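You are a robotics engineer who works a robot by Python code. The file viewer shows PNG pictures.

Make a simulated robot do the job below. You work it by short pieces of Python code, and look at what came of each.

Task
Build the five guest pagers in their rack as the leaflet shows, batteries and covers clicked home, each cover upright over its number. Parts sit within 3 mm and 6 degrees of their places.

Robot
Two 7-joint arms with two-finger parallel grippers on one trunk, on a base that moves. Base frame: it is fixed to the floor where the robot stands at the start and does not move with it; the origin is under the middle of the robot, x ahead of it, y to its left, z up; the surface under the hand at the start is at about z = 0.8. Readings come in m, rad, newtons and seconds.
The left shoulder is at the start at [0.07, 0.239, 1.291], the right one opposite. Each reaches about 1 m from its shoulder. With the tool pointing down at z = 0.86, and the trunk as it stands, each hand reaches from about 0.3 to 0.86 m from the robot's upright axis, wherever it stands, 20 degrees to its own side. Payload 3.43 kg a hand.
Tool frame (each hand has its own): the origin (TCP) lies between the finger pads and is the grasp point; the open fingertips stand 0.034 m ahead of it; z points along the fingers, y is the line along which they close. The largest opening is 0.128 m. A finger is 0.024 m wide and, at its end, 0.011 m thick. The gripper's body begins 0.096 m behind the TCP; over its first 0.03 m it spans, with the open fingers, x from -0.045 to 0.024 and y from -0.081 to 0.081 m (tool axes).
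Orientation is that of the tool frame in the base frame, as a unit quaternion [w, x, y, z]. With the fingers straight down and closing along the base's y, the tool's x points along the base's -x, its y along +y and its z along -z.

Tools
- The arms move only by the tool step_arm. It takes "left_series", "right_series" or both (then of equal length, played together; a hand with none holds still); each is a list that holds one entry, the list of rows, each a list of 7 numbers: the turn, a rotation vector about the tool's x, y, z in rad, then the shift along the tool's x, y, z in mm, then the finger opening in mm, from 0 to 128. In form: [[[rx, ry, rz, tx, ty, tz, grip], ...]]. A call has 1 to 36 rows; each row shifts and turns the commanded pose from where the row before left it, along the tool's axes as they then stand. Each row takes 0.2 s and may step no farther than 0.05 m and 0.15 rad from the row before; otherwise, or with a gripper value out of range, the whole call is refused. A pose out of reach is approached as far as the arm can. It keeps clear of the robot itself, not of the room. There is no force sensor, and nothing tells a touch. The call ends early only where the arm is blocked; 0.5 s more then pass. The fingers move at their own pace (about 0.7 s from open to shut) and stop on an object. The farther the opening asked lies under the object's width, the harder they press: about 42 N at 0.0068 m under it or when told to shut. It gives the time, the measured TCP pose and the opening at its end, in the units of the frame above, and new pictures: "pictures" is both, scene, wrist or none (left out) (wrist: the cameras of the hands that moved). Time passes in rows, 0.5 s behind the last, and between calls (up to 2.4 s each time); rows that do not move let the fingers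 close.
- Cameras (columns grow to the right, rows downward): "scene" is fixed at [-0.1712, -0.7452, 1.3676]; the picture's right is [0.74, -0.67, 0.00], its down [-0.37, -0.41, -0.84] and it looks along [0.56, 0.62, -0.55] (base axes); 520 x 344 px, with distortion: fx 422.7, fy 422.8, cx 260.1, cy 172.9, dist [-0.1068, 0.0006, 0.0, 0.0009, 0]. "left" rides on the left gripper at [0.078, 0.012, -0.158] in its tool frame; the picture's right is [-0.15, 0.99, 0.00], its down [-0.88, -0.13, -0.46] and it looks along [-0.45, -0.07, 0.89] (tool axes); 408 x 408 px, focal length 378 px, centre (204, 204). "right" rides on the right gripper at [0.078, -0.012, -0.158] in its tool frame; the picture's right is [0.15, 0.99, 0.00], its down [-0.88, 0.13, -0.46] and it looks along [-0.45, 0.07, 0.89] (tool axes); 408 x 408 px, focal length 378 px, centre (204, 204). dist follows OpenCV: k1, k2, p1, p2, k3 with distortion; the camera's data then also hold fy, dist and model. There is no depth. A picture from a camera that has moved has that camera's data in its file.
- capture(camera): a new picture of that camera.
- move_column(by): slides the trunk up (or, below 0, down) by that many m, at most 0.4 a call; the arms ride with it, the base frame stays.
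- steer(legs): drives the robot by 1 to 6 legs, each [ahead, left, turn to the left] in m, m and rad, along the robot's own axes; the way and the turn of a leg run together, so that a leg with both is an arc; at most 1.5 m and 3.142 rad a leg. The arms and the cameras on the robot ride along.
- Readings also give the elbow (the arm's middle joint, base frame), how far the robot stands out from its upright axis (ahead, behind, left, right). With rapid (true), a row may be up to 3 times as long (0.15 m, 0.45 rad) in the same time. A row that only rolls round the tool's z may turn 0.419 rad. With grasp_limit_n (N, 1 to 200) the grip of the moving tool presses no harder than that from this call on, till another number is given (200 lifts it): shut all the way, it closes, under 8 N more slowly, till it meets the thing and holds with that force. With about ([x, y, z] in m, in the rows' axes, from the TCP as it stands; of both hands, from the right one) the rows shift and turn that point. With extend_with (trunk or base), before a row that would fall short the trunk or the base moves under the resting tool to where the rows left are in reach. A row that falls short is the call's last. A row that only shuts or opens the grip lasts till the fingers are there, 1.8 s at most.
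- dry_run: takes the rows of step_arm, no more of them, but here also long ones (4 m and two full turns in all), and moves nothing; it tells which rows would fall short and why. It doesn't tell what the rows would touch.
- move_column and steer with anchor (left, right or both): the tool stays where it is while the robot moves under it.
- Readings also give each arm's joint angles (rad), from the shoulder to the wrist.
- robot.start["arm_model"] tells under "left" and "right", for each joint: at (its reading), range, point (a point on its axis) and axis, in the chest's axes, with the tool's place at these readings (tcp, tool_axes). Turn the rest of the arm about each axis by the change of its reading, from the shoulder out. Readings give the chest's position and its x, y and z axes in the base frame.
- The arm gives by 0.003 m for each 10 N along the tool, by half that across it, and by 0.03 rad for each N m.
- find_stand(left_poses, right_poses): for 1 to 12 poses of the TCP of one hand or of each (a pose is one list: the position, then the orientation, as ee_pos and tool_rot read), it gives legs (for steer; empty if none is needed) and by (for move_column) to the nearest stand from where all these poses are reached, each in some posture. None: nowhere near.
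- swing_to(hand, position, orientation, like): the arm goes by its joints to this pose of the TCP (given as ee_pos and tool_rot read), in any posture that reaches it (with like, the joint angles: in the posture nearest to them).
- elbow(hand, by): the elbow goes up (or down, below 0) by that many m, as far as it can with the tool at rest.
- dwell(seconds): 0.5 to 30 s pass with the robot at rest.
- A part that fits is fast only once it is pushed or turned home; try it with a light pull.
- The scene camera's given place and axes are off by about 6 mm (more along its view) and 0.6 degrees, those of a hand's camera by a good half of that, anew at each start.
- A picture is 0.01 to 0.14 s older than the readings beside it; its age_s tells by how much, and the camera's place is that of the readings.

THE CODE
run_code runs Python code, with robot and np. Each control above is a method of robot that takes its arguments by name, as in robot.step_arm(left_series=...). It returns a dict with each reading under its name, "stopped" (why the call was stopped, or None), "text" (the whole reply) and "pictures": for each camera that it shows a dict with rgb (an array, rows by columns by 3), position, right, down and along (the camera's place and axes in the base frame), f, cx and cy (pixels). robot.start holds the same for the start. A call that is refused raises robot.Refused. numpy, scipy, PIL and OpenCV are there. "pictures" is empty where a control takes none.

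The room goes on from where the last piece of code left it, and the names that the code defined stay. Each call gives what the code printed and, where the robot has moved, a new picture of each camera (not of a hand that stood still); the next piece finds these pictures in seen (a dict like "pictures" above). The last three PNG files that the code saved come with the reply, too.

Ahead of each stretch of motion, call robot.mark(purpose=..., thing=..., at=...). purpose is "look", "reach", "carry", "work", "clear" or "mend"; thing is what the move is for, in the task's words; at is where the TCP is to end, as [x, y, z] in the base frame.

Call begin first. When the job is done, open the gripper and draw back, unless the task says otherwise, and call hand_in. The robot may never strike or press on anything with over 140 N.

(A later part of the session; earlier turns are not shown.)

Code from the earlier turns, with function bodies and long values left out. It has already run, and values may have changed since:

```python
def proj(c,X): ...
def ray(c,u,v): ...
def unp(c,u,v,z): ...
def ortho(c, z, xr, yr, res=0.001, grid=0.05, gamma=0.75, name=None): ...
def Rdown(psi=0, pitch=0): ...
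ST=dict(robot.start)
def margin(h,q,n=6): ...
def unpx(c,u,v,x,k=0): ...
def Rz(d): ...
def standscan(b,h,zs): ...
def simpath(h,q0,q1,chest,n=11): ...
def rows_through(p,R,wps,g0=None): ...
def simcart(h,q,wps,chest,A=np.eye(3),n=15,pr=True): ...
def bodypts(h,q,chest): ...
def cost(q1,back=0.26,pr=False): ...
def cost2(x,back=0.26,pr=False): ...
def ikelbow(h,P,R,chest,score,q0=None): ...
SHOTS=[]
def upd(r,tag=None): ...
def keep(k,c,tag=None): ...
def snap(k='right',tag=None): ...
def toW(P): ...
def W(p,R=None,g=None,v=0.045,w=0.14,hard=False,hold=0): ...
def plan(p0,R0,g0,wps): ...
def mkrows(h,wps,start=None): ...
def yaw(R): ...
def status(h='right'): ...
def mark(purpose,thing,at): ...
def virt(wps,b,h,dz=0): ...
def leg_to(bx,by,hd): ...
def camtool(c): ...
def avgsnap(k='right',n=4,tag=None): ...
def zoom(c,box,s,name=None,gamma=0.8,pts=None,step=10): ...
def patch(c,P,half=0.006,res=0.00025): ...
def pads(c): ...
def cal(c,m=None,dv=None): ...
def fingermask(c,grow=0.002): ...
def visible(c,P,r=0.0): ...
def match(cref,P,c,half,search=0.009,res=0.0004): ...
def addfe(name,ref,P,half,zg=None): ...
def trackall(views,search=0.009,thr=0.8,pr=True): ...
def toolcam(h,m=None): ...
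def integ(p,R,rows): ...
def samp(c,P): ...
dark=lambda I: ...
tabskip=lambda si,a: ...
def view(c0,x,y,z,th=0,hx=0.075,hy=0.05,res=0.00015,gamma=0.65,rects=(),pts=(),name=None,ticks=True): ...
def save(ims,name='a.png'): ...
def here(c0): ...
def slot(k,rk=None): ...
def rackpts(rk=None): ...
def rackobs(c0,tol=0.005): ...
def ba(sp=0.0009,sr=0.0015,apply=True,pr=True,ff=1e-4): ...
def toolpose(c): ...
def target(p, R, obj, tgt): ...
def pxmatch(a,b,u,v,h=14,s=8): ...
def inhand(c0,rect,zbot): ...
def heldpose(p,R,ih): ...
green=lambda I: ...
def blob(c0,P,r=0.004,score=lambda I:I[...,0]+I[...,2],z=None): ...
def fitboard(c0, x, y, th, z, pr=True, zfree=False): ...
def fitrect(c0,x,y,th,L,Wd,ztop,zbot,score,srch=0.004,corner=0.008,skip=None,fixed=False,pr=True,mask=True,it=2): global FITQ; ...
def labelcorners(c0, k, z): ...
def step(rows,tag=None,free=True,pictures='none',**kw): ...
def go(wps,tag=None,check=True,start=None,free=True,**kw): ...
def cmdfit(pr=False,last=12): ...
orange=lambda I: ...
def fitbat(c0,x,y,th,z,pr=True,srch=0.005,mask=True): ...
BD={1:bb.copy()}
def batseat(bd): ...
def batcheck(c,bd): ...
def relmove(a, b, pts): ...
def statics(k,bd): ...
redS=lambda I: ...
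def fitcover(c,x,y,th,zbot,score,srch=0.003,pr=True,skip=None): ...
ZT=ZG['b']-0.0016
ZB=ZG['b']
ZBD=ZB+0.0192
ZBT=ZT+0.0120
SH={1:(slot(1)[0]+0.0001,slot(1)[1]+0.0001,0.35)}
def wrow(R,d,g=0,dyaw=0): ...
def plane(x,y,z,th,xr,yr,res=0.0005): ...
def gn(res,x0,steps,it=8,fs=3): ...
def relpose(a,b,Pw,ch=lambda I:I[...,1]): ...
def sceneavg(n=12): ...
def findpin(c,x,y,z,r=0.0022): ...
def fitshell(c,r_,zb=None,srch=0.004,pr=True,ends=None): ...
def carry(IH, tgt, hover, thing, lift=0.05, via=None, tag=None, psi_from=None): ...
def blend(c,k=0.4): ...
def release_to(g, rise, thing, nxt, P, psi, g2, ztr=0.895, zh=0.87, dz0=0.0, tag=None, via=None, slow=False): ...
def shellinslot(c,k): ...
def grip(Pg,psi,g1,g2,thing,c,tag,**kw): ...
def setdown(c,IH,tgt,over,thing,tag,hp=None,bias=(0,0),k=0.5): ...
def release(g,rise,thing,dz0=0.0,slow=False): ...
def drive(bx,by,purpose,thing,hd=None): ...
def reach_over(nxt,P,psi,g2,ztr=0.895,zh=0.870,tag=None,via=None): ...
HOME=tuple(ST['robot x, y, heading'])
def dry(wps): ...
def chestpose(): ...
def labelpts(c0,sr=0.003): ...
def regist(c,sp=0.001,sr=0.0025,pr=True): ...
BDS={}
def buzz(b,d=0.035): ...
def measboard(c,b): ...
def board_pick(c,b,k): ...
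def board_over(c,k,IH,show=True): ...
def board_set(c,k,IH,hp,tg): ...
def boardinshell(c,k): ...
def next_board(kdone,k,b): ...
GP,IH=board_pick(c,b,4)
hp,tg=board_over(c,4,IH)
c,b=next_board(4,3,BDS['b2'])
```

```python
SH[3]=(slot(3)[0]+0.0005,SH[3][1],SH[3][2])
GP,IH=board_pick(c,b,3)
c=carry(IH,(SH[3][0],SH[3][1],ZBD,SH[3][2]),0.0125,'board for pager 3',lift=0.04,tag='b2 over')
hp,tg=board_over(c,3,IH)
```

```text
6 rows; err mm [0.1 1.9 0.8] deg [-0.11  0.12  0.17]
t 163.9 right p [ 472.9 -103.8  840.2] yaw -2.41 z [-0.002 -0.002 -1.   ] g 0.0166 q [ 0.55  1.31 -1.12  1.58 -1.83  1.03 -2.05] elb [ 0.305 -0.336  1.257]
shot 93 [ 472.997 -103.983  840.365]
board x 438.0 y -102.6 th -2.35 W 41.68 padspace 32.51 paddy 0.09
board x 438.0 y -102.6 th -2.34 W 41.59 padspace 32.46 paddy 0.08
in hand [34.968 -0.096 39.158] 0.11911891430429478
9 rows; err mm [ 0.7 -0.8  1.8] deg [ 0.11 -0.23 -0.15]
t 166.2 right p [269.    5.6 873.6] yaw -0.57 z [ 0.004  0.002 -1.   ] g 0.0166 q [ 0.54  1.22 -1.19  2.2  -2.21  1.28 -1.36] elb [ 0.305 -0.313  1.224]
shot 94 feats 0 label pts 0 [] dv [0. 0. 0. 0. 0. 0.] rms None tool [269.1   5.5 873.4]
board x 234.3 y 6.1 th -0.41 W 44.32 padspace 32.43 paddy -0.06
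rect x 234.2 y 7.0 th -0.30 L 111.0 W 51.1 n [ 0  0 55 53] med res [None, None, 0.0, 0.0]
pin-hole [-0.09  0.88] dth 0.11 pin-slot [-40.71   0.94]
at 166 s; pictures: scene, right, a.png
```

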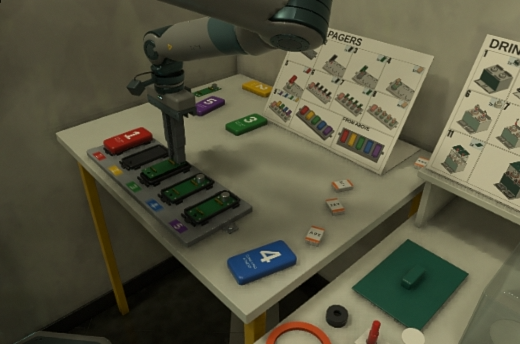

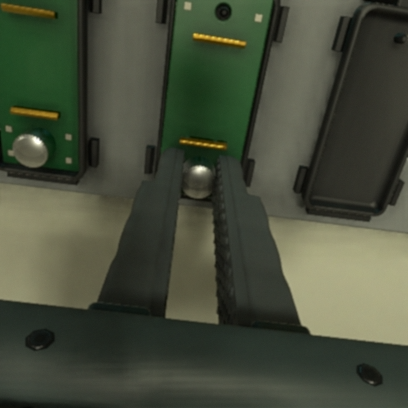

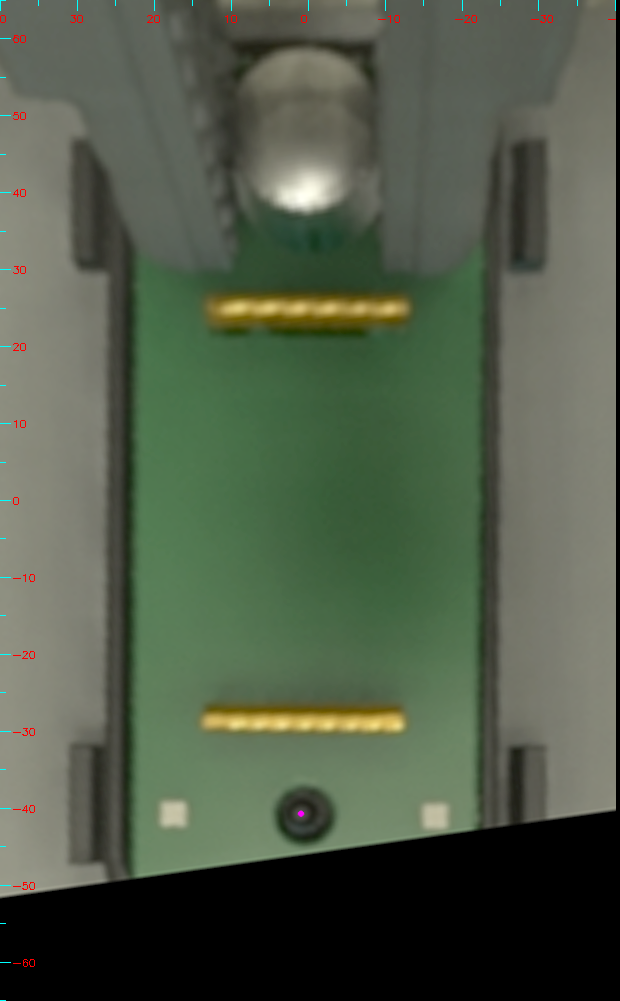

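```python
tg=(tg[0]-0.0004,tg[1],tg[2],tg[3])
c2=board_set(c,3,IH,hp,tg)
```

```text
seen off [ 0.49 -1.03 14.99] move [ -0.22   0.65 -14.45] 0.11
5 rows; err mm [-2.   0.1  1. ] deg [-0.23  0.23 -0.03]
t 167.5 right p [266.6   6.6 859.4] yaw -0.57 z [-0.004 -0.004 -1.   ] g 0.0166 q [ 0.52  1.2  -1.2   2.16 -2.22  1.27 -1.37] elb [ 0.302 -0.306  1.216]
shot 95 feats 0 label pts 0 [] dv [0. 0. 0. 0. 0. 0.] rms None tool [267.4   6.9 859.6]
now off [-1.51 -0.02  0.5 ] -0.21 cmd z below reading 1.9
slip [array([-0.04, -0.03,  1.  ]), array([ 0.04, -0.01,  1.  ]), array([ 0.18, -0.01,  0.99])]
board x 232.2 y 7.1 th -0.45 W 44.17 padspace 32.40 paddy 0.08
rect x 233.2 y 6.8 th -0.28 L 111.0 W 51.3 n [ 0  0 50 51] med res [None, None, 0.0, 0.0]
pin-hole [ 0.93 -0.39] dth 0.17 pin-slot [-41.72   0.69]
at 168 s; pictures: scene, right, a.png
```

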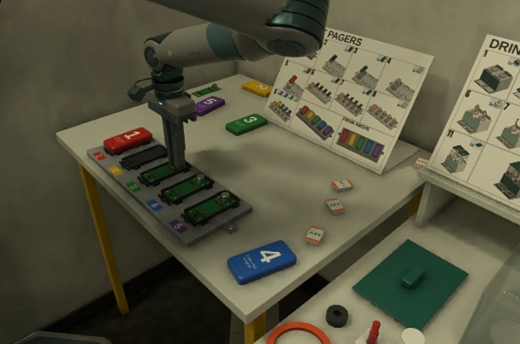

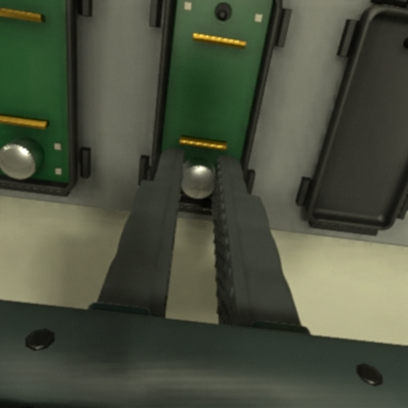

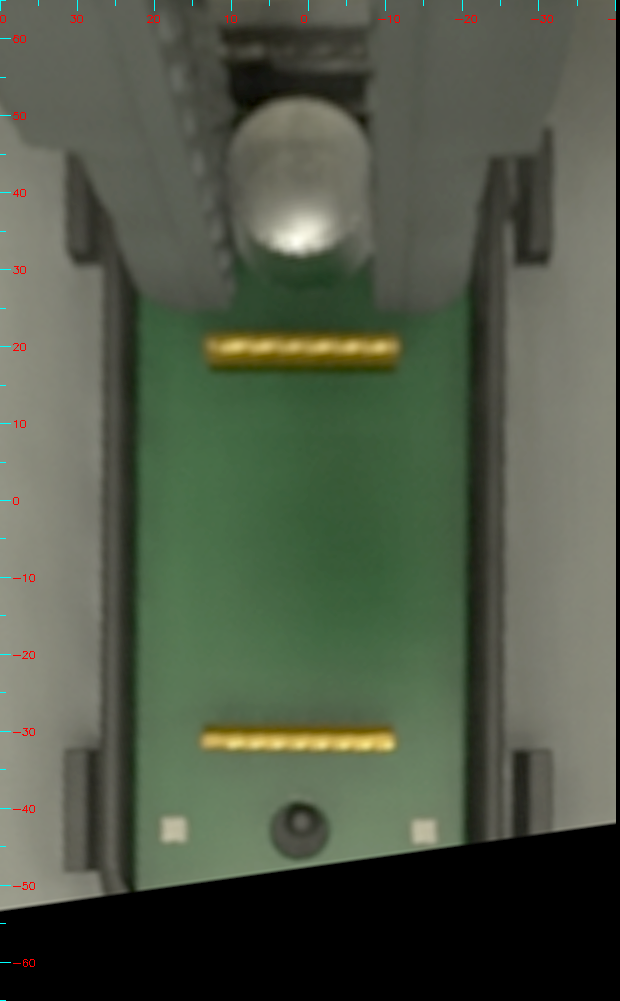

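```python
SC=dict(robot.capture(camera='scene')['pictures']['scene']); SC['rgb']=sceneavg(8).astype(np.uint8); SC['cam']='scene'; t=cal(SC)
p,R=here(SHOTS[95])
box=[p+R@[0.024,y,-0.096] for y in(-0.081,-0.07,0.07,0.081)]+[p+R@[-0.045,y,-0.11] for y in(-0.081,-0.07,-0.06)]+[p+R@[0.024,y,0.034] for y in(-0.0195,)]
zoom(SC,(115,40,225,175),8,'a.png',gamma=0.6,pts=[proj(t,P) for P in box])
zoom(SC,(370,20,520,250),6,'b.png',gamma=0.8)
save([zoom(SHOTS[1],(0,170,150,320),5,gamma=0.8),zoom(SHOTS[5],(20,230,170,330),5,gamma=0.8)],'c.png')
```

```text
at 168 s; pictures: a.png, b.png, c.png
```

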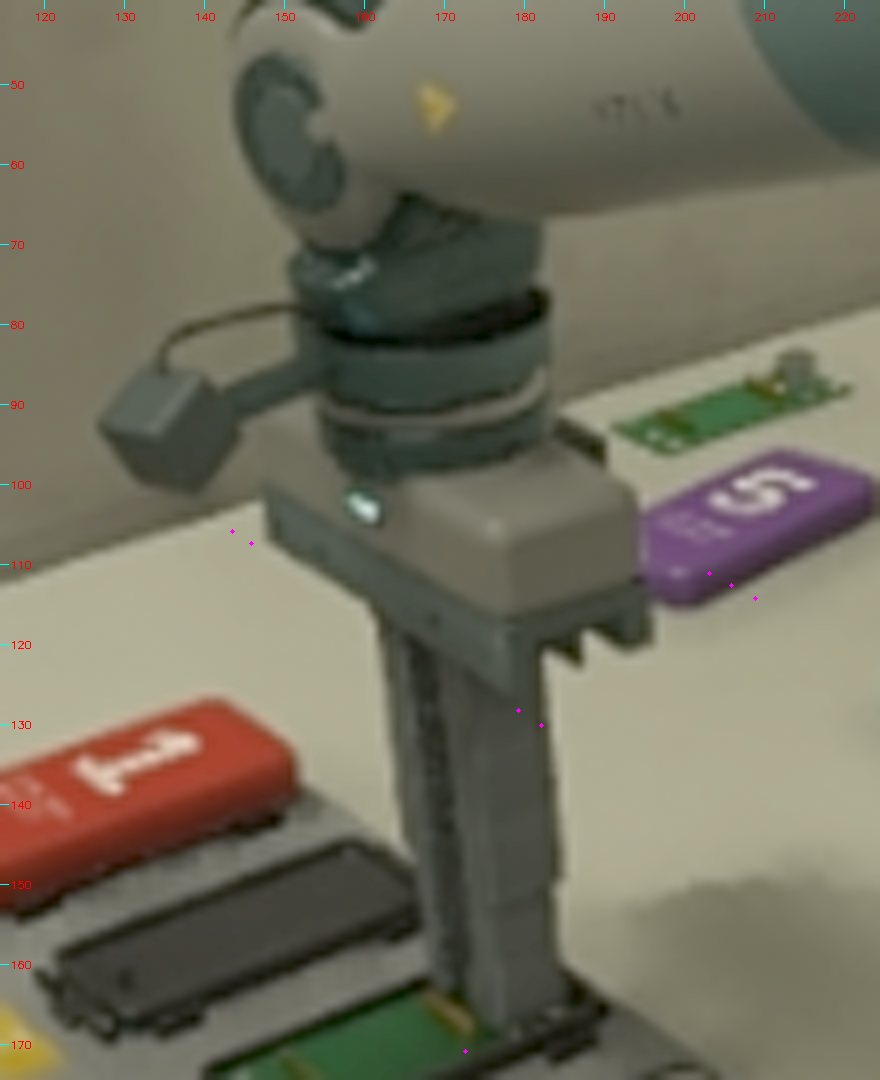

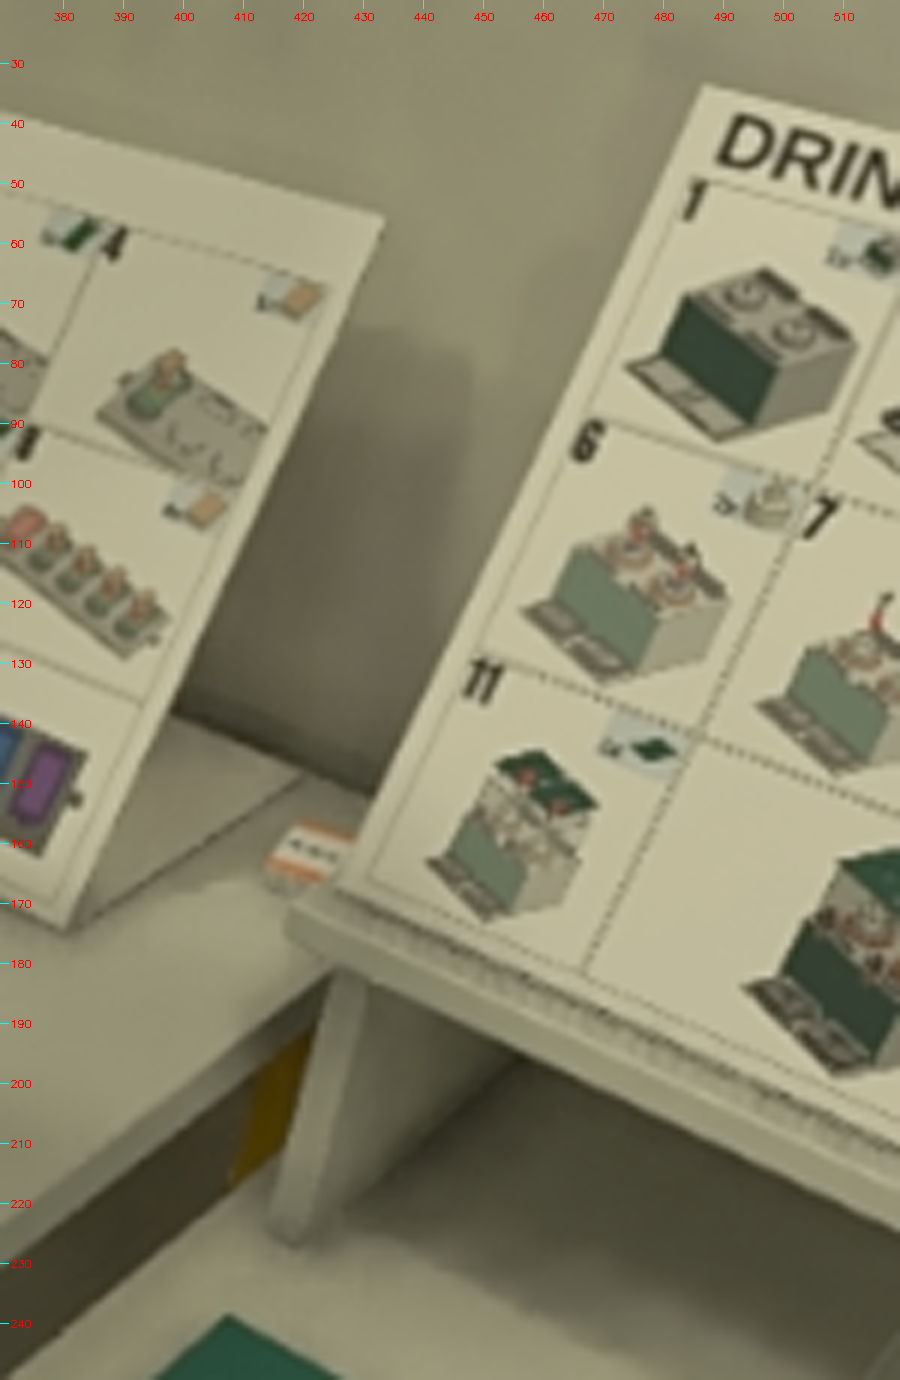

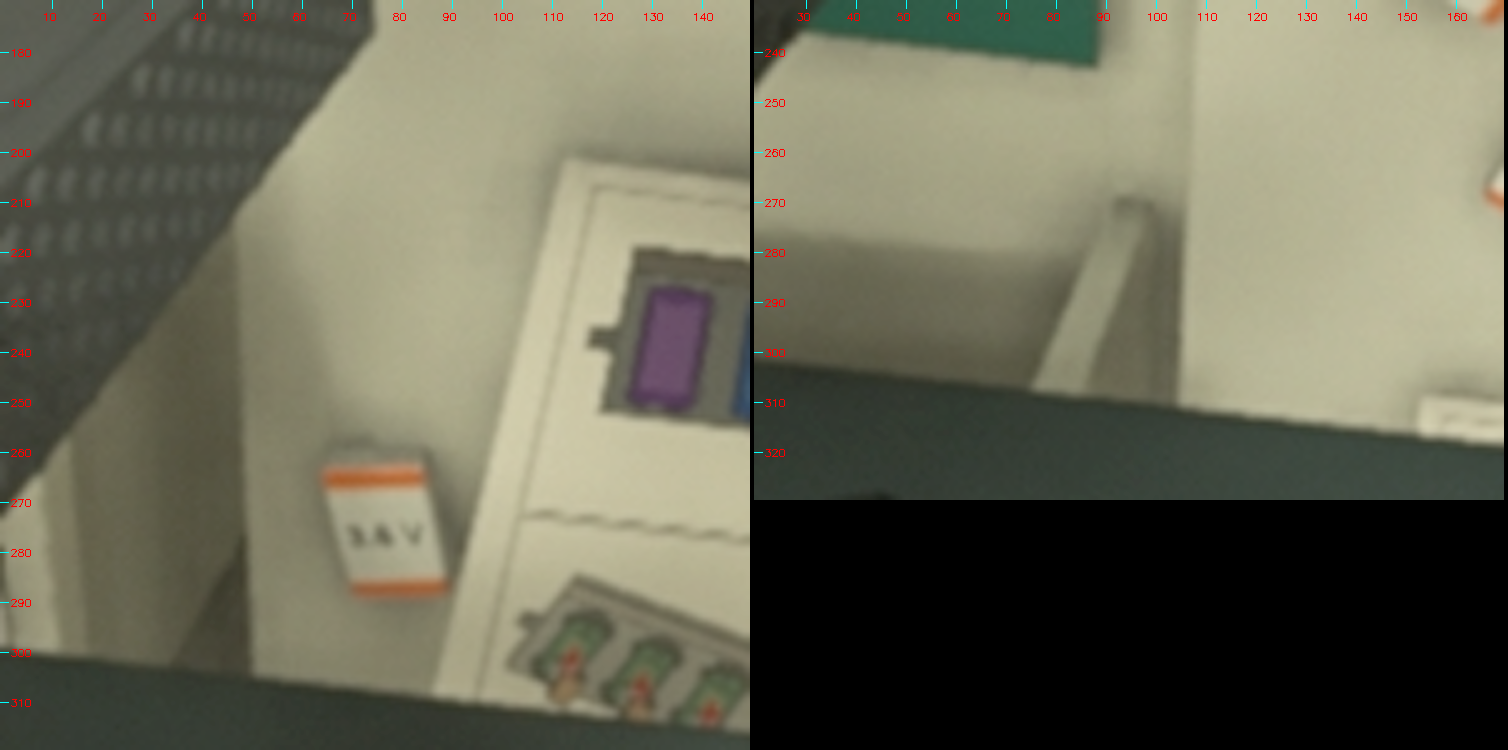

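```python
def tri(obs):
    A=np.zeros((3,3));b_=np.zeros(3)
    for c_,uv in obs:
        d=ray(c_,*uv); d/=np.linalg.norm(d); M=np.eye(3)-np.outer(d,d); A+=M; b_+=M@c_['position']
    return np.linalg.solve(A,b_)
r1,r5=cal(SHOTS[1]),cal(SHOTS[5])
LB=tri([(t,(380.5,174.5)),(r1,(112.5,201))]); print('leaflet bottom',LB,'top',unpx(t,433.5,55.5,LB[1],1),'on edge',unpx(r1,86,308,LB[1],1),'plate corner',unp(t,420,149,0.802))
sup=tri([(t,(418,226.5)),(r5,(95,270))]); print('support foot',sup)
def lineplane(c_,a,b_,c2,uv):
    n=np.cross(ray(c_,*a),ray(c_,*b_)); d=ray(c2,*uv); return c2['position']+d*((c_['position']-c2['position'])@n/(d@n))
print('shelf top corner',lineplane(r1,(9.5,265),(12,298),t,(417,170)),'low',lineplane(r1,(14,260),(17,298),t,(417,176)))
NB=lineplane(r1,(7.5,267),(10,298),t,(425,167)); print('neighbour leaflet',NB,unpx(t,486.5,33.5,NB[1],1))
print('bat5',unp(r1,76.5,275.8,ZBT),unp(r1,74.5,264.5,ZBT),unp(r1,79.2,287.3,ZBT),'table edge',unp(r1,48,260,ZT))
SH[3]=(slot(3)[0]-0.0005,SH[3][1]+0.0005,SH[3][2])
c1=release(21.5,0.036,'board for pager 3',dz0=0.002,slow=True); im=boardinshell(c1,3)
drive(HOME[0]+0.135,HOME[1]+0.02,'reach','board for pager 2',hd=54)
b=BDS['b5']; P=buzz(b)
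print(dry([((P[0],P[1],0.895),b[2]),((P[0],P[1],0.838),b[2])])); print(ST['stands out'],ST['left_ee_pos'])
save([im],'b.png')
```

```text
leaflet bottom [ 0.617 -0.33   0.805] top [ 0.765 -0.33   1.067] on edge [ 0.686 -0.33   0.922] plate corner [ 0.808 -0.331  0.802]
support foot [ 0.619 -0.452  0.717]
shelf top corner [ 0.592 -0.427  0.876] low [ 0.594 -0.43   0.861]
neighbour leaflet [ 0.62  -0.432  0.874] [ 0.775 -0.432  1.141]
bat5 [ 0.736 -0.373  0.811] [ 0.717 -0.375  0.811] [ 0.756 -0.369  0.811] table edge [ 0.724 -0.415  0.799]
7 rows; err mm [-0.7 -0.4 -0.5] deg [-0.36  0.01 -0.07]
t 169.7 right p [267.6   6.6 895. ] yaw -0.46 z [-0.002 -0.008 -1.   ] g 0.036 q [ 0.56  1.23 -1.17  2.23 -2.16  1.33 -1.35] elb [ 0.31  -0.312  1.231]
shot 96 feats 0 label pts 0 [] dv [0. 0. 0. 0. 0. 0.] rms None tool [267.9   7.1 894.9]
slot 3 board off [-0.58  1.25] th -0.26 z 820.3 far pads (30.5 if flat) [30.59  0.02] pin-hole [ 0.83 -0.47]
[-0.1221, 0.0352, 0.942] []
t 171.5 right p [402.5 113.6 893. ] yaw 9.40 z [-0.002 -0.    -1.   ] g 0.036 q [ 0.56  1.24 -1.17  2.23 -2.17  1.32 -1.35] elb [ 0.494 -0.193  1.234]
every row is in reach
[0.43, 0.299, 0.357, 0.715] [-0.2924, 0.2672, 0.6588]
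at 172 s; pictures: scene, right, left, b.png
```

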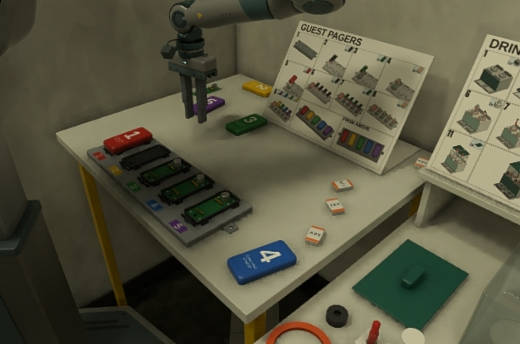

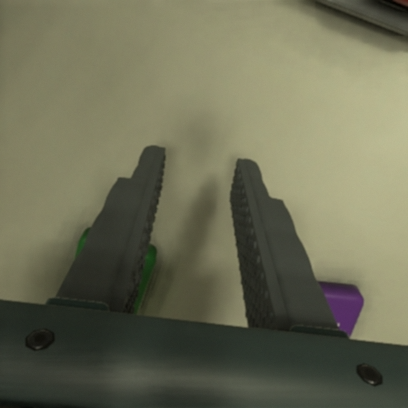

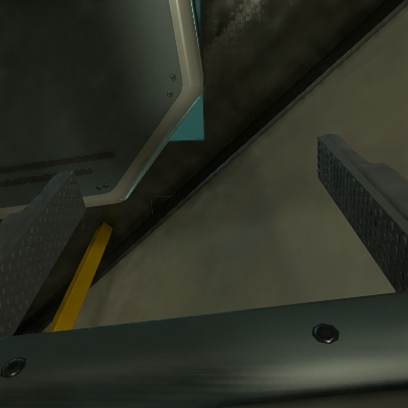

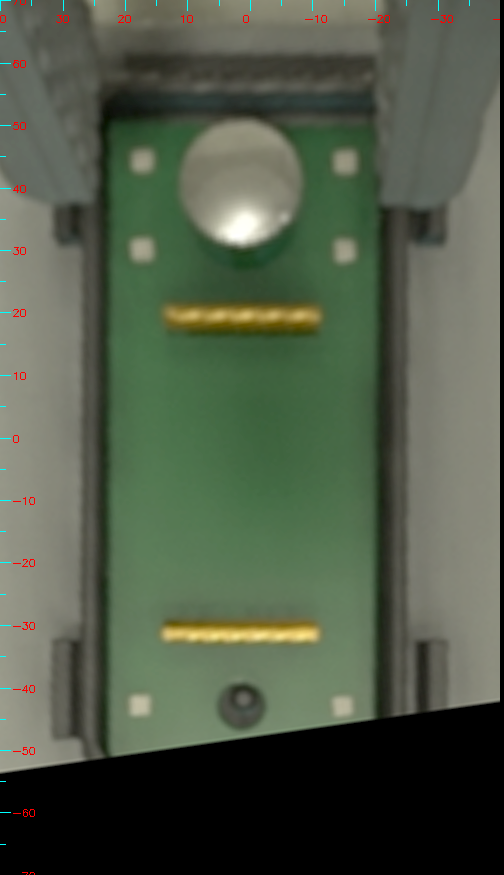

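```python
p,R=cmdfit(); mark('reach','board for pager 2',(P[0],P[1],0.839))
go([W((P[0]-0.02,P[1]-0.035,0.893),Rdown(b[2]),36,v=0.048),W((P[0],P[1]-0.003,0.882),v=0.02),W((P[0],P[1]-0.002,0.868),v=0.014,hard=True)],start=(p,R),tag='b5 hover')
c=avgsnap(tag='b5 hover'); print(len(SHOTS)-1); b=measboard(c,b); print(ST['stands out'])
save([view(c,b[0],b[1],ZB,b[2],hx=0.07,hy=0.04,res=0.00016,rects=[(*b,ZB,(255,0,0))])],'b.png')
```

```text
11 rows; err mm [-1.  -0.6  1.4] deg [-0.11 -0.   -0.07]
t 174.2 right p [655.1 369.4 869.4] yaw 1.83 z [ 0.    -0.002 -1.   ] g 0.036 q [ 1.02  0.61 -1.11  0.84 -1.99  1.37 -2.05] elb [0.482 0.087 1.19 ]
98
rect x 620.9 y 371.2 th 1.77 L 100.0 W 41.2 n [36  0 78 83] med res [0.1, None, 0.08, 0.01]
board x 621.2 y 371.2 th 1.78 W 41.23 padspace 32.30 paddy 0.10
[0.788, 0.299, 0.358, 0.541]
at 174 s; pictures: scene, right, b.png
```

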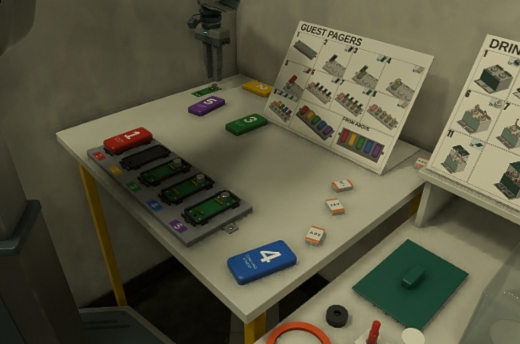

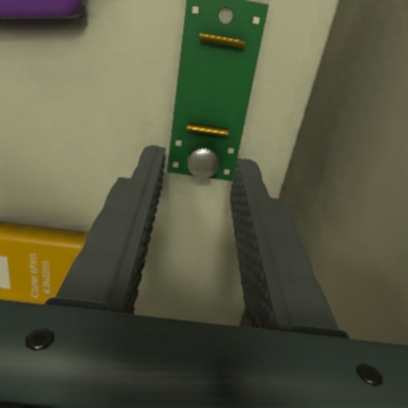

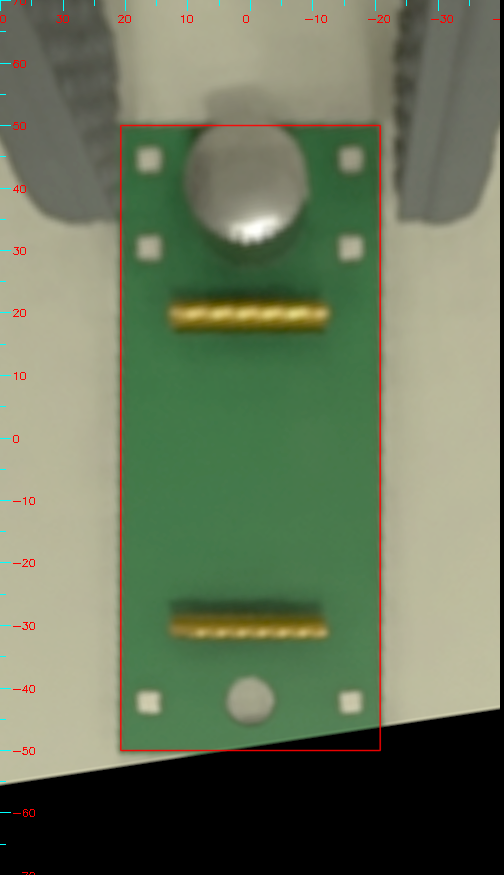

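```python
GP,IH=board_pick(c,b,2)
p,R=cmdfit(); mark('carry','board for pager 2',(0.268,0.095,0.859))
go([W(p+[0,-0.003,0.04],v=0.022),W((0.56,0.30,0.895),Rdown(6))],start=(p,R),tag='b5 up')
drive(HOME[0],HOME[1],'carry','board for pager 2',hd=np.degrees(HOME[2]))
c=carry(IH,(SH[2][0],SH[2][1],ZBD,SH[2][2]),0.0125,'board for pager 2',lift=0.0,tag='b5 over')
hp,tg=board_over(c,2,IH)
```

```text
6 rows; err mm [-0.2  0.3  0.1] deg [0.11 0.12 0.05]
t 176.4 right p [656.  372.6 839.5] yaw 1.83 z [-0.002  0.002 -1.   ] g 0.0165 q [ 1.02  0.55 -1.12  0.7  -1.98  1.31 -2.12] elb [0.468 0.11  1.178]
shot 99 [656.507 372.968 839.339]
board x 621.2 y 371.6 th 2.22 W 41.48 padspace 32.38 paddy 0.05
board x 621.2 y 371.6 th 2.21 W 41.49 padspace 32.38 paddy 0.05
in hand [35.213 -0.276 38.53 ] 0.43127933480292313
5 rows; err mm [-2.5 -2.6  0.1] deg [ 0.   -0.    0.07]
t 178.0 right p [557.5 297.4 895.1] yaw 6.07 z [ 0.  0. -1.] g 0.0165 q [ 0.88  0.87 -1.11  1.51 -1.99  1.44 -1.74] elb [ 0.505 -0.033  1.189]
[-0.2539, 0.0211, 0.777] []
t 180.1 right p [460.7 162.  893.6] yaw -3.44 z [ 0.  0. -1.] g 0.0165 q [ 0.88  0.87 -1.11  1.51 -1.99  1.44 -1.74] elb [ 0.354 -0.154  1.19 ]
8 rows; err mm [-1.8  1.9  0.5] deg [-0.23  0.12 -0.39]
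t 182.2 right p [266.9  97.1 871.6] yaw -0.92 z [-0.002 -0.004 -1.   ] g 0.0165 q [ 0.65  1.   -1.19  2.1  -2.19  1.45 -1.3 ] elb [ 0.324 -0.231  1.17 ]
shot 101 feats 0 label pts 0 [] dv [0. 0. 0. 0. 0. 0.] rms None tool [267.3  96.8 872. ]
board x 232.1 y 96.8 th -0.41 W 43.78 padspace 32.41 paddy 0.40
rect x 232.6 y 96.3 th -0.11 L 111.0 W 50.9 n [ 0  0 53 54] med res [None, None, 0.01, 0.01]
pin-hole [ 0.56 -0.54] dth 0.30 pin-slot [-42.42   0.14]
at 182 s; pictures: scene, right, left, a.png
```

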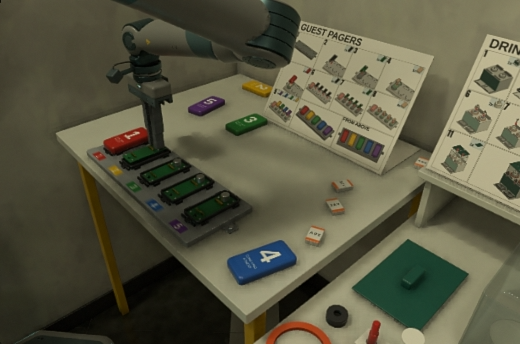

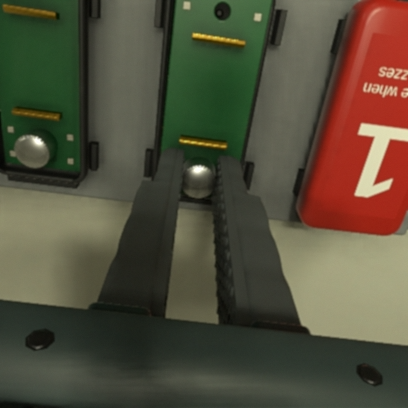

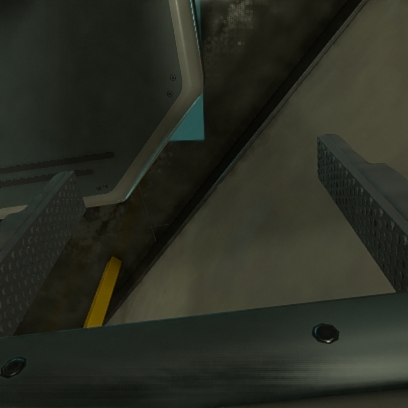

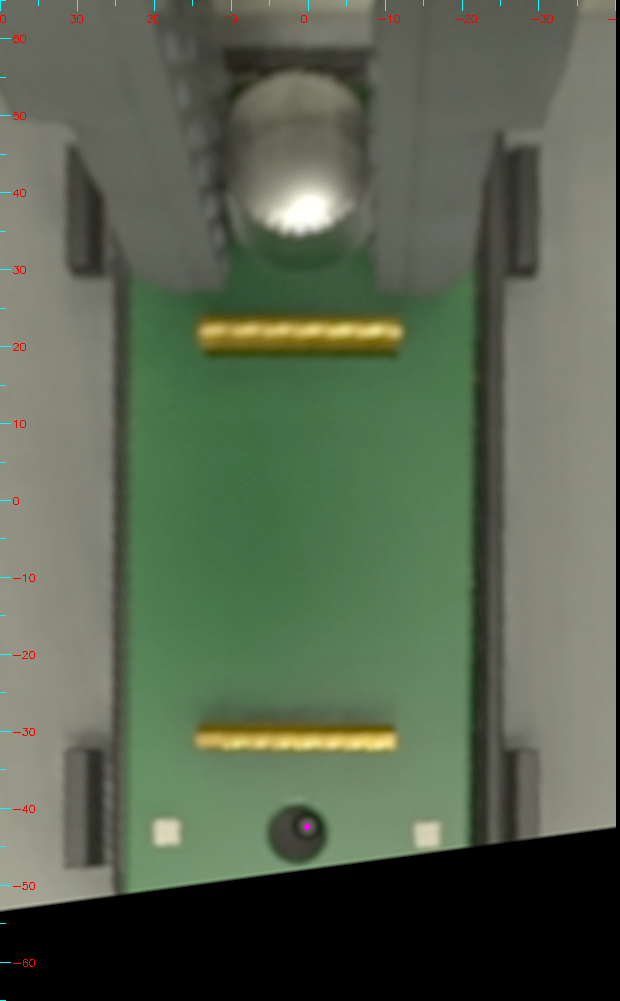

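```python
hp=(hp[0],hp[1]+0.0004,hp[2],hp[3])
c2=board_set(c,2,IH,hp,tg)
BT={}
for nme,i,x,y,th in(('t2',1,0.5135,-0.297,-24),('t3',82,0.438,-0.335,60),('t4',5,0.337,-0.366,23),('t5',1,0.736,-0.373,8)):
    BT[nme]=np.array([x,y,th])
save([view(SHOTS[i],*BT[nme][:2],ZBT,BT[nme][2],hx=0.035,hy=0.025,res=0.00015,gamma=1) for nme,i in(('t2',1),('t3',82),('t4',5),('t5',1))],'b.png')
```

```text
seen off [-0.56  0.54 14.4 ] move [  0.44  -0.44 -14.23] 0.3
5 rows; err mm [ 0.9 -0.7  2.3] deg [ 0.11 -0.12  0.32]
t 183.5 right p [268.8  95.6 859.9] yaw -0.34 z [ 0.002  0.002 -1.   ] g 0.0165 q [ 0.63  0.99 -1.2   2.08 -2.21  1.42 -1.32] elb [ 0.319 -0.232  1.166]
shot 102 feats 0 label pts 0 [] dv [0. 0. 0. 0. 0. 0.] rms None tool [269.1  96.1 859.7]
now off [ 1.39 -0.29  0.98] 0.12 cmd z below reading 2.6
slip [array([-0.03, -0.21,  0.99]), array([ 0.02, -0.  ,  1.  ]), array([-0.27,  0.01,  1.  ])]
board x 234.0 y 96.2 th 0.14 W 44.00 padspace 32.37 paddy 0.04
rect x 233.1 y 95.3 th -0.08 L 111.0 W 51.3 n [ 0  0 52 54] med res [None, None, 0.0, 0.01]
pin-hole [-0.9  -0.77] dth -0.22 pin-slot [-41.95  -1.04]
at 184 s; pictures: scene, right, a.png, b.png
```

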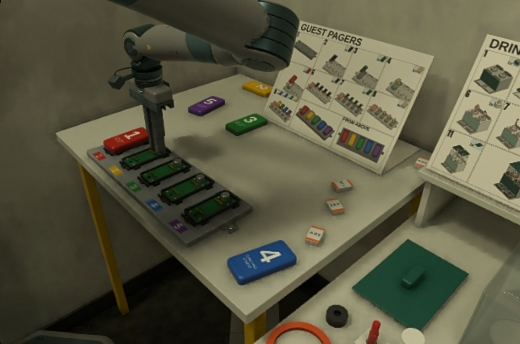

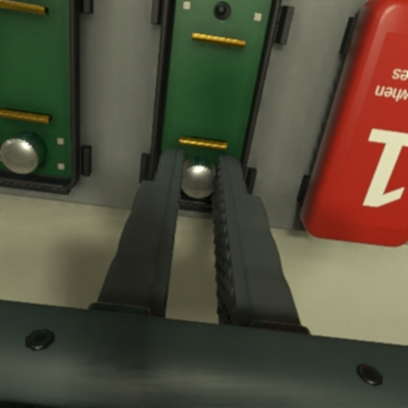

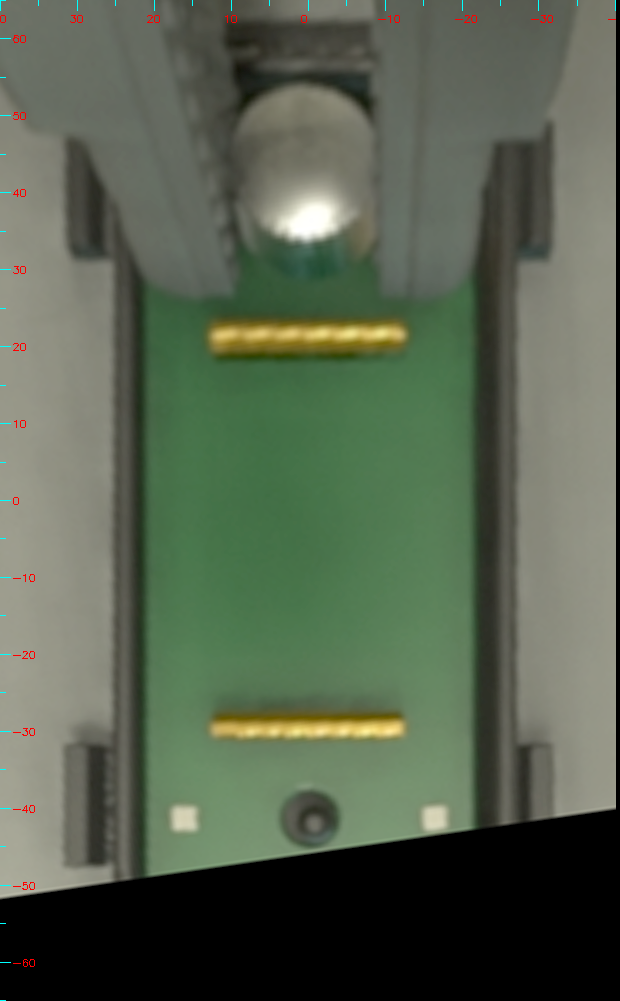

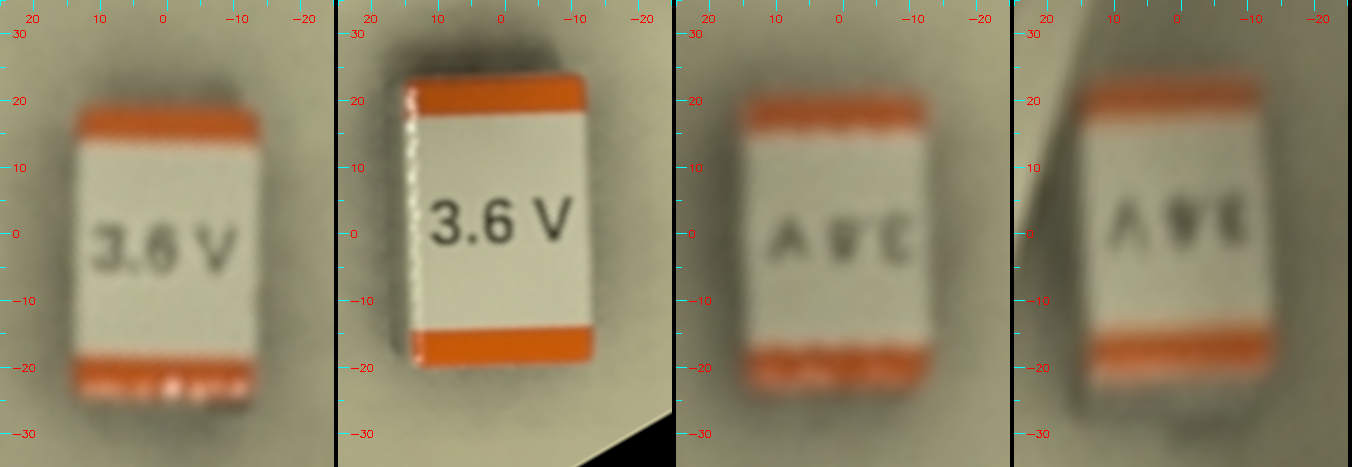

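```python
c1=release(21.5,0.03,'board for pager 2',dz0=0.002,slow=True)
print(boardinshell(c1,2))
print(ST.keys() if isinstance(ST,dict) else type(ST))
print(BD); print(SH); print(BT)
```

```text
7 rows; err mm [ 1.  -0.4 -0. ] deg [0.21 0.02 0.22]
t 185.6 right p [269.1  95.7 889.3] yaw -0.34 z [ 0.     0.004 -1.   ] g 0.0356 q [ 0.66  1.01 -1.18  2.14 -2.16  1.47 -1.3 ] elb [ 0.328 -0.23   1.178]
shot 103 feats 0 label pts 0 [] dv [0. 0. 0. 0. 0. 0.] rms None tool [269.3  96.1 889.6]
slot 2 board off [1.1  0.12] th -0.75 z 820.3 far pads (30.5 if flat) [30.5   0.17] pin-hole [-0.59  0.29]
[[[  0 255 255]
  [  0 255 255]
  [  0 255 255]
  ...
  [ 97 102  92]
  [ 97 103  92]
  [ 97 103  92]]

 [[  0 255 255]
  [105 111 100]
  [105 112 101]
  ...
  [ 97 102  92]
  [ 97 103  92]
  [ 97 103  92]]

 [[  0 255 255]
  [105 112 100]
  [105 112 101]
  ...
  [ 97 103  92]
  [ 97 103  92]
  [ 97 103  92]]

 ...

 [[  0   0   0]
  [  0   0   0]
  [  0   0   0]
  ...
  [  0   0   0]
  [  0   0   0]
  [  0   0   0]]

 [[  0   0   0]
  [  0   0   0]
  [  0   0   0]
  ...
  [  0   0   0]
  [  0   0   0]
  [  0   0   0]]

 [[  0   0   0]
  [  0   0   0]
  [  0   0   0]
  ...
  [  0   0   0]
  [  0   0   0]
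  [  0   0   0]]]
dict_keys(['stopped', 'text', 't', 'left_ee_pos', 'left_tool_rot', 'left_grip_width', 'left_joint angles', 'left_elbow', 'right_ee_pos', 'right_tool_rot', 'right_grip_width', 'right_joint angles', 'right_elbow', 'trunk travel left (down, up)', 'robot x, y, heading', 'stands out', 'chest position', 'chest axes', 'pictures', 'arm_model', 'taken', "left joints allow a turn about the tool's z of", "right joints allow a turn about the tool's z of"])
{1: array([0.233, 0.187, 0.712, 0.1  , 0.042]), 5: array([ 0.233, -0.174, -0.045,  0.1  ,  0.042]), 4: array([ 0.235, -0.083, -0.263,  0.1  ,  0.042]), 3: array([ 0.232,  0.008, -0.263,  0.1  ,  0.042]), 2: array([ 0.234,  0.097, -0.751,  0.1  ,  0.042])}
{1: (np.float64(0.23333340759574256), np.float64(0.1865424077055424), 0.35), 2: (np.float64(0.2334555512702172), np.float64(0.0952495969323029), np.float64(-0.09909133779339595)), 3: (np.float64(0.23238160754663212), np.float64(0.0070487362933887784), -0.3), 4: (np.float64(0.2342057075220769), np.float64(-0.08409809941268805), -0.1), 5: (np.float64(0.2326274415687019), np.float64(-0.17452534668804173), np.float64(-0.17479649679374049))}
{'t2': array([  0.513,  -0.297, -24.   ]), 't3': array([ 0.438, -0.335, 60.   ]), 't4': array([ 0.337, -0.366, 23.   ]), 't5': array([ 0.736, -0.373,  8.   ])}
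at 186 s; pictures: scene, right
```

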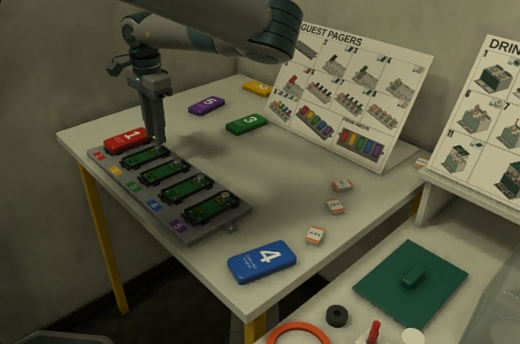

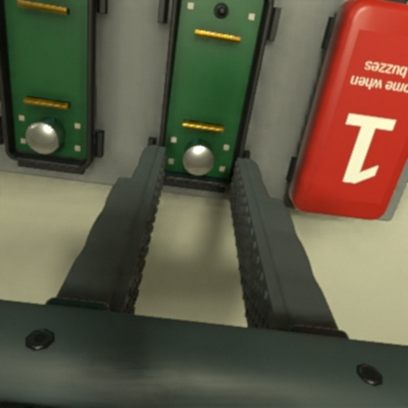

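```python
import inspect
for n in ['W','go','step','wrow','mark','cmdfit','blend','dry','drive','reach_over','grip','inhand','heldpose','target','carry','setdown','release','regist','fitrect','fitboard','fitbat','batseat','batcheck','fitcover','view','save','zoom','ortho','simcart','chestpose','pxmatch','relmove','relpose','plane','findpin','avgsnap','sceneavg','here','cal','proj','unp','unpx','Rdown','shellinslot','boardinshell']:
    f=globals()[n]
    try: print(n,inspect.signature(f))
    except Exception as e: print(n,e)
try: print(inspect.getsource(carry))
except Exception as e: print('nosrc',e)
print({k:ST[k] for k in ['right_joint angles','robot x, y, heading','chest position',"right joints allow a turn about the tool's z of",'trunk travel left (down, up)']})
print([ (j['range']) for j in robot.start['arm_model']['right']['joints']] if 'joints' in robot.start['arm_model']['right'] else robot.start['arm_model']['right'])
```

```text
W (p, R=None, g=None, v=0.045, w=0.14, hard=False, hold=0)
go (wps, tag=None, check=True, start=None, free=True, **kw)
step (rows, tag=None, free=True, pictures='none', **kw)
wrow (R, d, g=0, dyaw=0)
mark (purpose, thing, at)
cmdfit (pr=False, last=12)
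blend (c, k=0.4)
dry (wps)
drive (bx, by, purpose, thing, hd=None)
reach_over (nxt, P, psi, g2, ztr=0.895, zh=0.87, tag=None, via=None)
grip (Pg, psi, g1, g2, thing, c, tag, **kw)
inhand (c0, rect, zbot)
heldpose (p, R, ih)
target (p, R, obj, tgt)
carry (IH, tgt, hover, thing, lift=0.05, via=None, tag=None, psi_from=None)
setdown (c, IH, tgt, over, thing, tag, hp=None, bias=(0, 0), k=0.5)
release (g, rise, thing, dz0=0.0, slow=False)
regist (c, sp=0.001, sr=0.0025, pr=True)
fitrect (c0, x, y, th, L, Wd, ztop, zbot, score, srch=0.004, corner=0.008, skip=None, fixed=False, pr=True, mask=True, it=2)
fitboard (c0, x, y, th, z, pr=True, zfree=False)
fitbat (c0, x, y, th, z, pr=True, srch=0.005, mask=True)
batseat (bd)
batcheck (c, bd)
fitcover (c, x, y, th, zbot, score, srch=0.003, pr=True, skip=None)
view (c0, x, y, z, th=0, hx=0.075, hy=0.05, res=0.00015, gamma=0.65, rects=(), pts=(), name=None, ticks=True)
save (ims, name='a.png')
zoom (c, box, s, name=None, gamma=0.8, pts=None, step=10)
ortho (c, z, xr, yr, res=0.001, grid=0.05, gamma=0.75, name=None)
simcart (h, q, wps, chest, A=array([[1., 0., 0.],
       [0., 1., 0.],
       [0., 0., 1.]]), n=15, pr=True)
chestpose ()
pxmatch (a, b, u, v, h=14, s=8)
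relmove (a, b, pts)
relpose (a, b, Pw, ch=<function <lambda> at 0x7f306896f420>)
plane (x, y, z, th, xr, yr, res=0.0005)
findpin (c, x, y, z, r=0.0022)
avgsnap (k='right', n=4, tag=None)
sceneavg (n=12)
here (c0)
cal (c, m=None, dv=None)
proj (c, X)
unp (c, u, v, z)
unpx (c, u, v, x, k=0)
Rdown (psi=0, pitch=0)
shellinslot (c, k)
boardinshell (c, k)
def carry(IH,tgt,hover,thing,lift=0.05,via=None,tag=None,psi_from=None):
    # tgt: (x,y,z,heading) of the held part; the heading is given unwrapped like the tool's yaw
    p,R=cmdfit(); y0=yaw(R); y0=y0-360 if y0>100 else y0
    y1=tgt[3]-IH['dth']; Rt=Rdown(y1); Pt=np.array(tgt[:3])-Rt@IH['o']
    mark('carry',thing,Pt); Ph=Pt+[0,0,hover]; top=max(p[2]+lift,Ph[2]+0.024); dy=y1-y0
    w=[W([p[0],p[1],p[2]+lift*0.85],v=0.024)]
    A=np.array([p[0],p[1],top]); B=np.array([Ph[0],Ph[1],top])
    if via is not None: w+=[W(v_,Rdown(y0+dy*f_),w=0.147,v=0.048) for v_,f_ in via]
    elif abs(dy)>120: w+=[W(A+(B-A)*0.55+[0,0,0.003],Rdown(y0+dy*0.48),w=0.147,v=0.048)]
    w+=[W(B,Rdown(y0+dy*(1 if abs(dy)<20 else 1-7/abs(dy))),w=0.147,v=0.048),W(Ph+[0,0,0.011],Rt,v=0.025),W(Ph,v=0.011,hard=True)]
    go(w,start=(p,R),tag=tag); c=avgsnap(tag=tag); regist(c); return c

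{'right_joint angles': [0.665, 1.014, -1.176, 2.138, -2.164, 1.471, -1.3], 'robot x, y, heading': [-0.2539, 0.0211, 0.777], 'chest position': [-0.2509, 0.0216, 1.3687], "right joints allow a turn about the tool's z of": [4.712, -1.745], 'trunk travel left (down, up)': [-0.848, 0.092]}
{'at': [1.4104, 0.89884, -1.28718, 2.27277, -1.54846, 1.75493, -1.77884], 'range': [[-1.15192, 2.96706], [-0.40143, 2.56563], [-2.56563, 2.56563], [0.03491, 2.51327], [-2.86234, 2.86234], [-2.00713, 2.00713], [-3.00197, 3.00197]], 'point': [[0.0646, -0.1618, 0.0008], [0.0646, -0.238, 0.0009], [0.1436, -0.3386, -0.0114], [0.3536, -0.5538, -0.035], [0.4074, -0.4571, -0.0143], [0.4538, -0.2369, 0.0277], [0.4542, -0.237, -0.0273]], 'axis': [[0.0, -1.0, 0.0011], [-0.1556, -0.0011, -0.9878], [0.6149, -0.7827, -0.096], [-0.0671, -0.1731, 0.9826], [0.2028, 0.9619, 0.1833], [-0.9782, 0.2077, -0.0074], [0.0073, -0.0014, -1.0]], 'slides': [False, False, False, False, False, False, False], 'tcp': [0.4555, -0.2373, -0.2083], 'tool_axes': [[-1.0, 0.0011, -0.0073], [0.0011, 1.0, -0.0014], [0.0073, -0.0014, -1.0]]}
at 186 s; pictures: none, as the robot has not moved
```

```python
sc_=sceneavg(16)
a=zoom(sc_,(280,130,460,270),5,name='a.png')
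b=ortho(cal(sc_),ZBT,(0.25,0.85),(-0.5,-0.2),res=0.0007,name='b.png')
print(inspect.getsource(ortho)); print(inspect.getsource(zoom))
for i,s in enumerate(SHOTS):
    if s['cam']!='scene' and s['tp'][1]<-0.1: print(i,s.get('tag'),(s['tp']*1000).round(),round(yaw(s['tR'])))
```

```text
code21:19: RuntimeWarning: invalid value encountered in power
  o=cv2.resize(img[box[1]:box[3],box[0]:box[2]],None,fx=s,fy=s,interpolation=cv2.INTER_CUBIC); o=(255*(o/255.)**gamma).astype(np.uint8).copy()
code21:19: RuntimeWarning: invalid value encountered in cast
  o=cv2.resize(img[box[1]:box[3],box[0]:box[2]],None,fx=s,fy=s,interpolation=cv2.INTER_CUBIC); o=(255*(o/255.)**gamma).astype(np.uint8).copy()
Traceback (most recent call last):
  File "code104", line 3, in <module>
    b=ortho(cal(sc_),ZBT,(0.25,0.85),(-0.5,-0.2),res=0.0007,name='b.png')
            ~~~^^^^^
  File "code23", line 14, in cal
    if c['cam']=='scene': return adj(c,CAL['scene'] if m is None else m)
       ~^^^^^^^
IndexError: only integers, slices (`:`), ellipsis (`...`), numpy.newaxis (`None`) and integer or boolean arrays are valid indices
at 186 s; pictures: a.png
```

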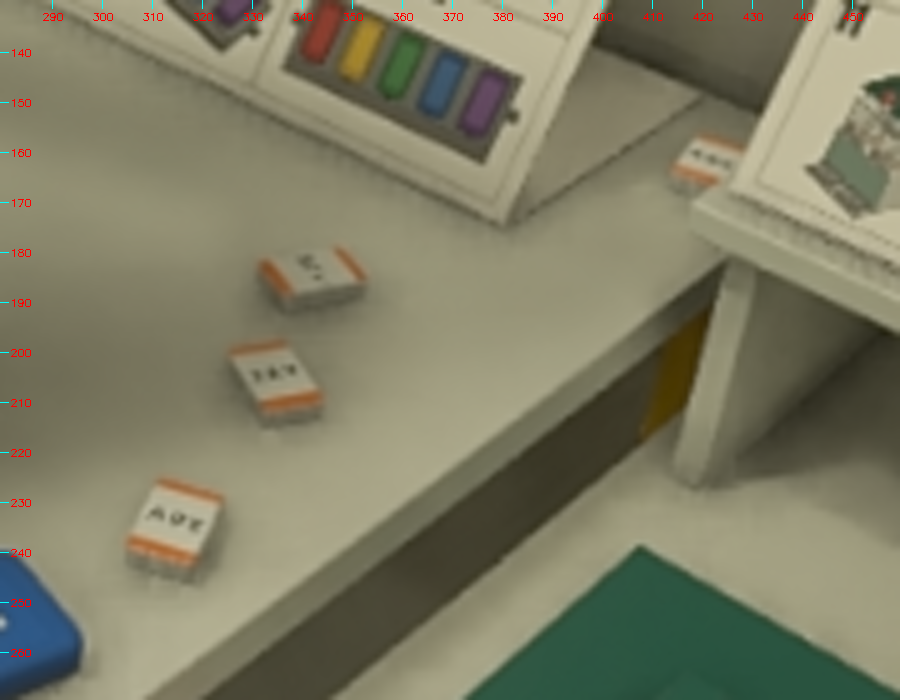

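```python
BT['t2']=np.array([0.5115,-0.296,-24.5]); BT['t3']=np.array([0.4385,-0.333,61.5]); BT['t4']=np.array([0.336,-0.366,24.])
c=reach_over('battery for pager 2',BT['t2'],-24.5,50,zh=0.868,tag='bat2 hover')
bt=fitbat(c,*BT['t2'],ZBT); print(bt)
save([view(c,bt[0],bt[1],ZBT,bt[2],hx=0.04,hy=0.04,res=0.00016,rects=[(bt[0],bt[1],bt[2],0.044,0.0273,ZBT,(0,255,0))])])
```

```text
12 rows; err mm [ 0.5 -1.4  0.3] deg [-0.14 -0.09 -0.1 ]
t 188.7 right p [ 512.  -297.4  868.3] yaw -24.60 z [ 0.002 -0.002 -1.   ] g 0.0495 q [ 0.39  1.56 -1.18  1.38 -1.4   0.79 -2.19] elb [ 0.282 -0.388  1.335]
shot 104
bat x 511.6 y -295.4 th -25.04 label 32.15 W 27.24 [21 21 10 10] res 0.08
[  0.512  -0.295 -25.041   0.032   0.027]
at 189 s; pictures: scene, right, a.png
```

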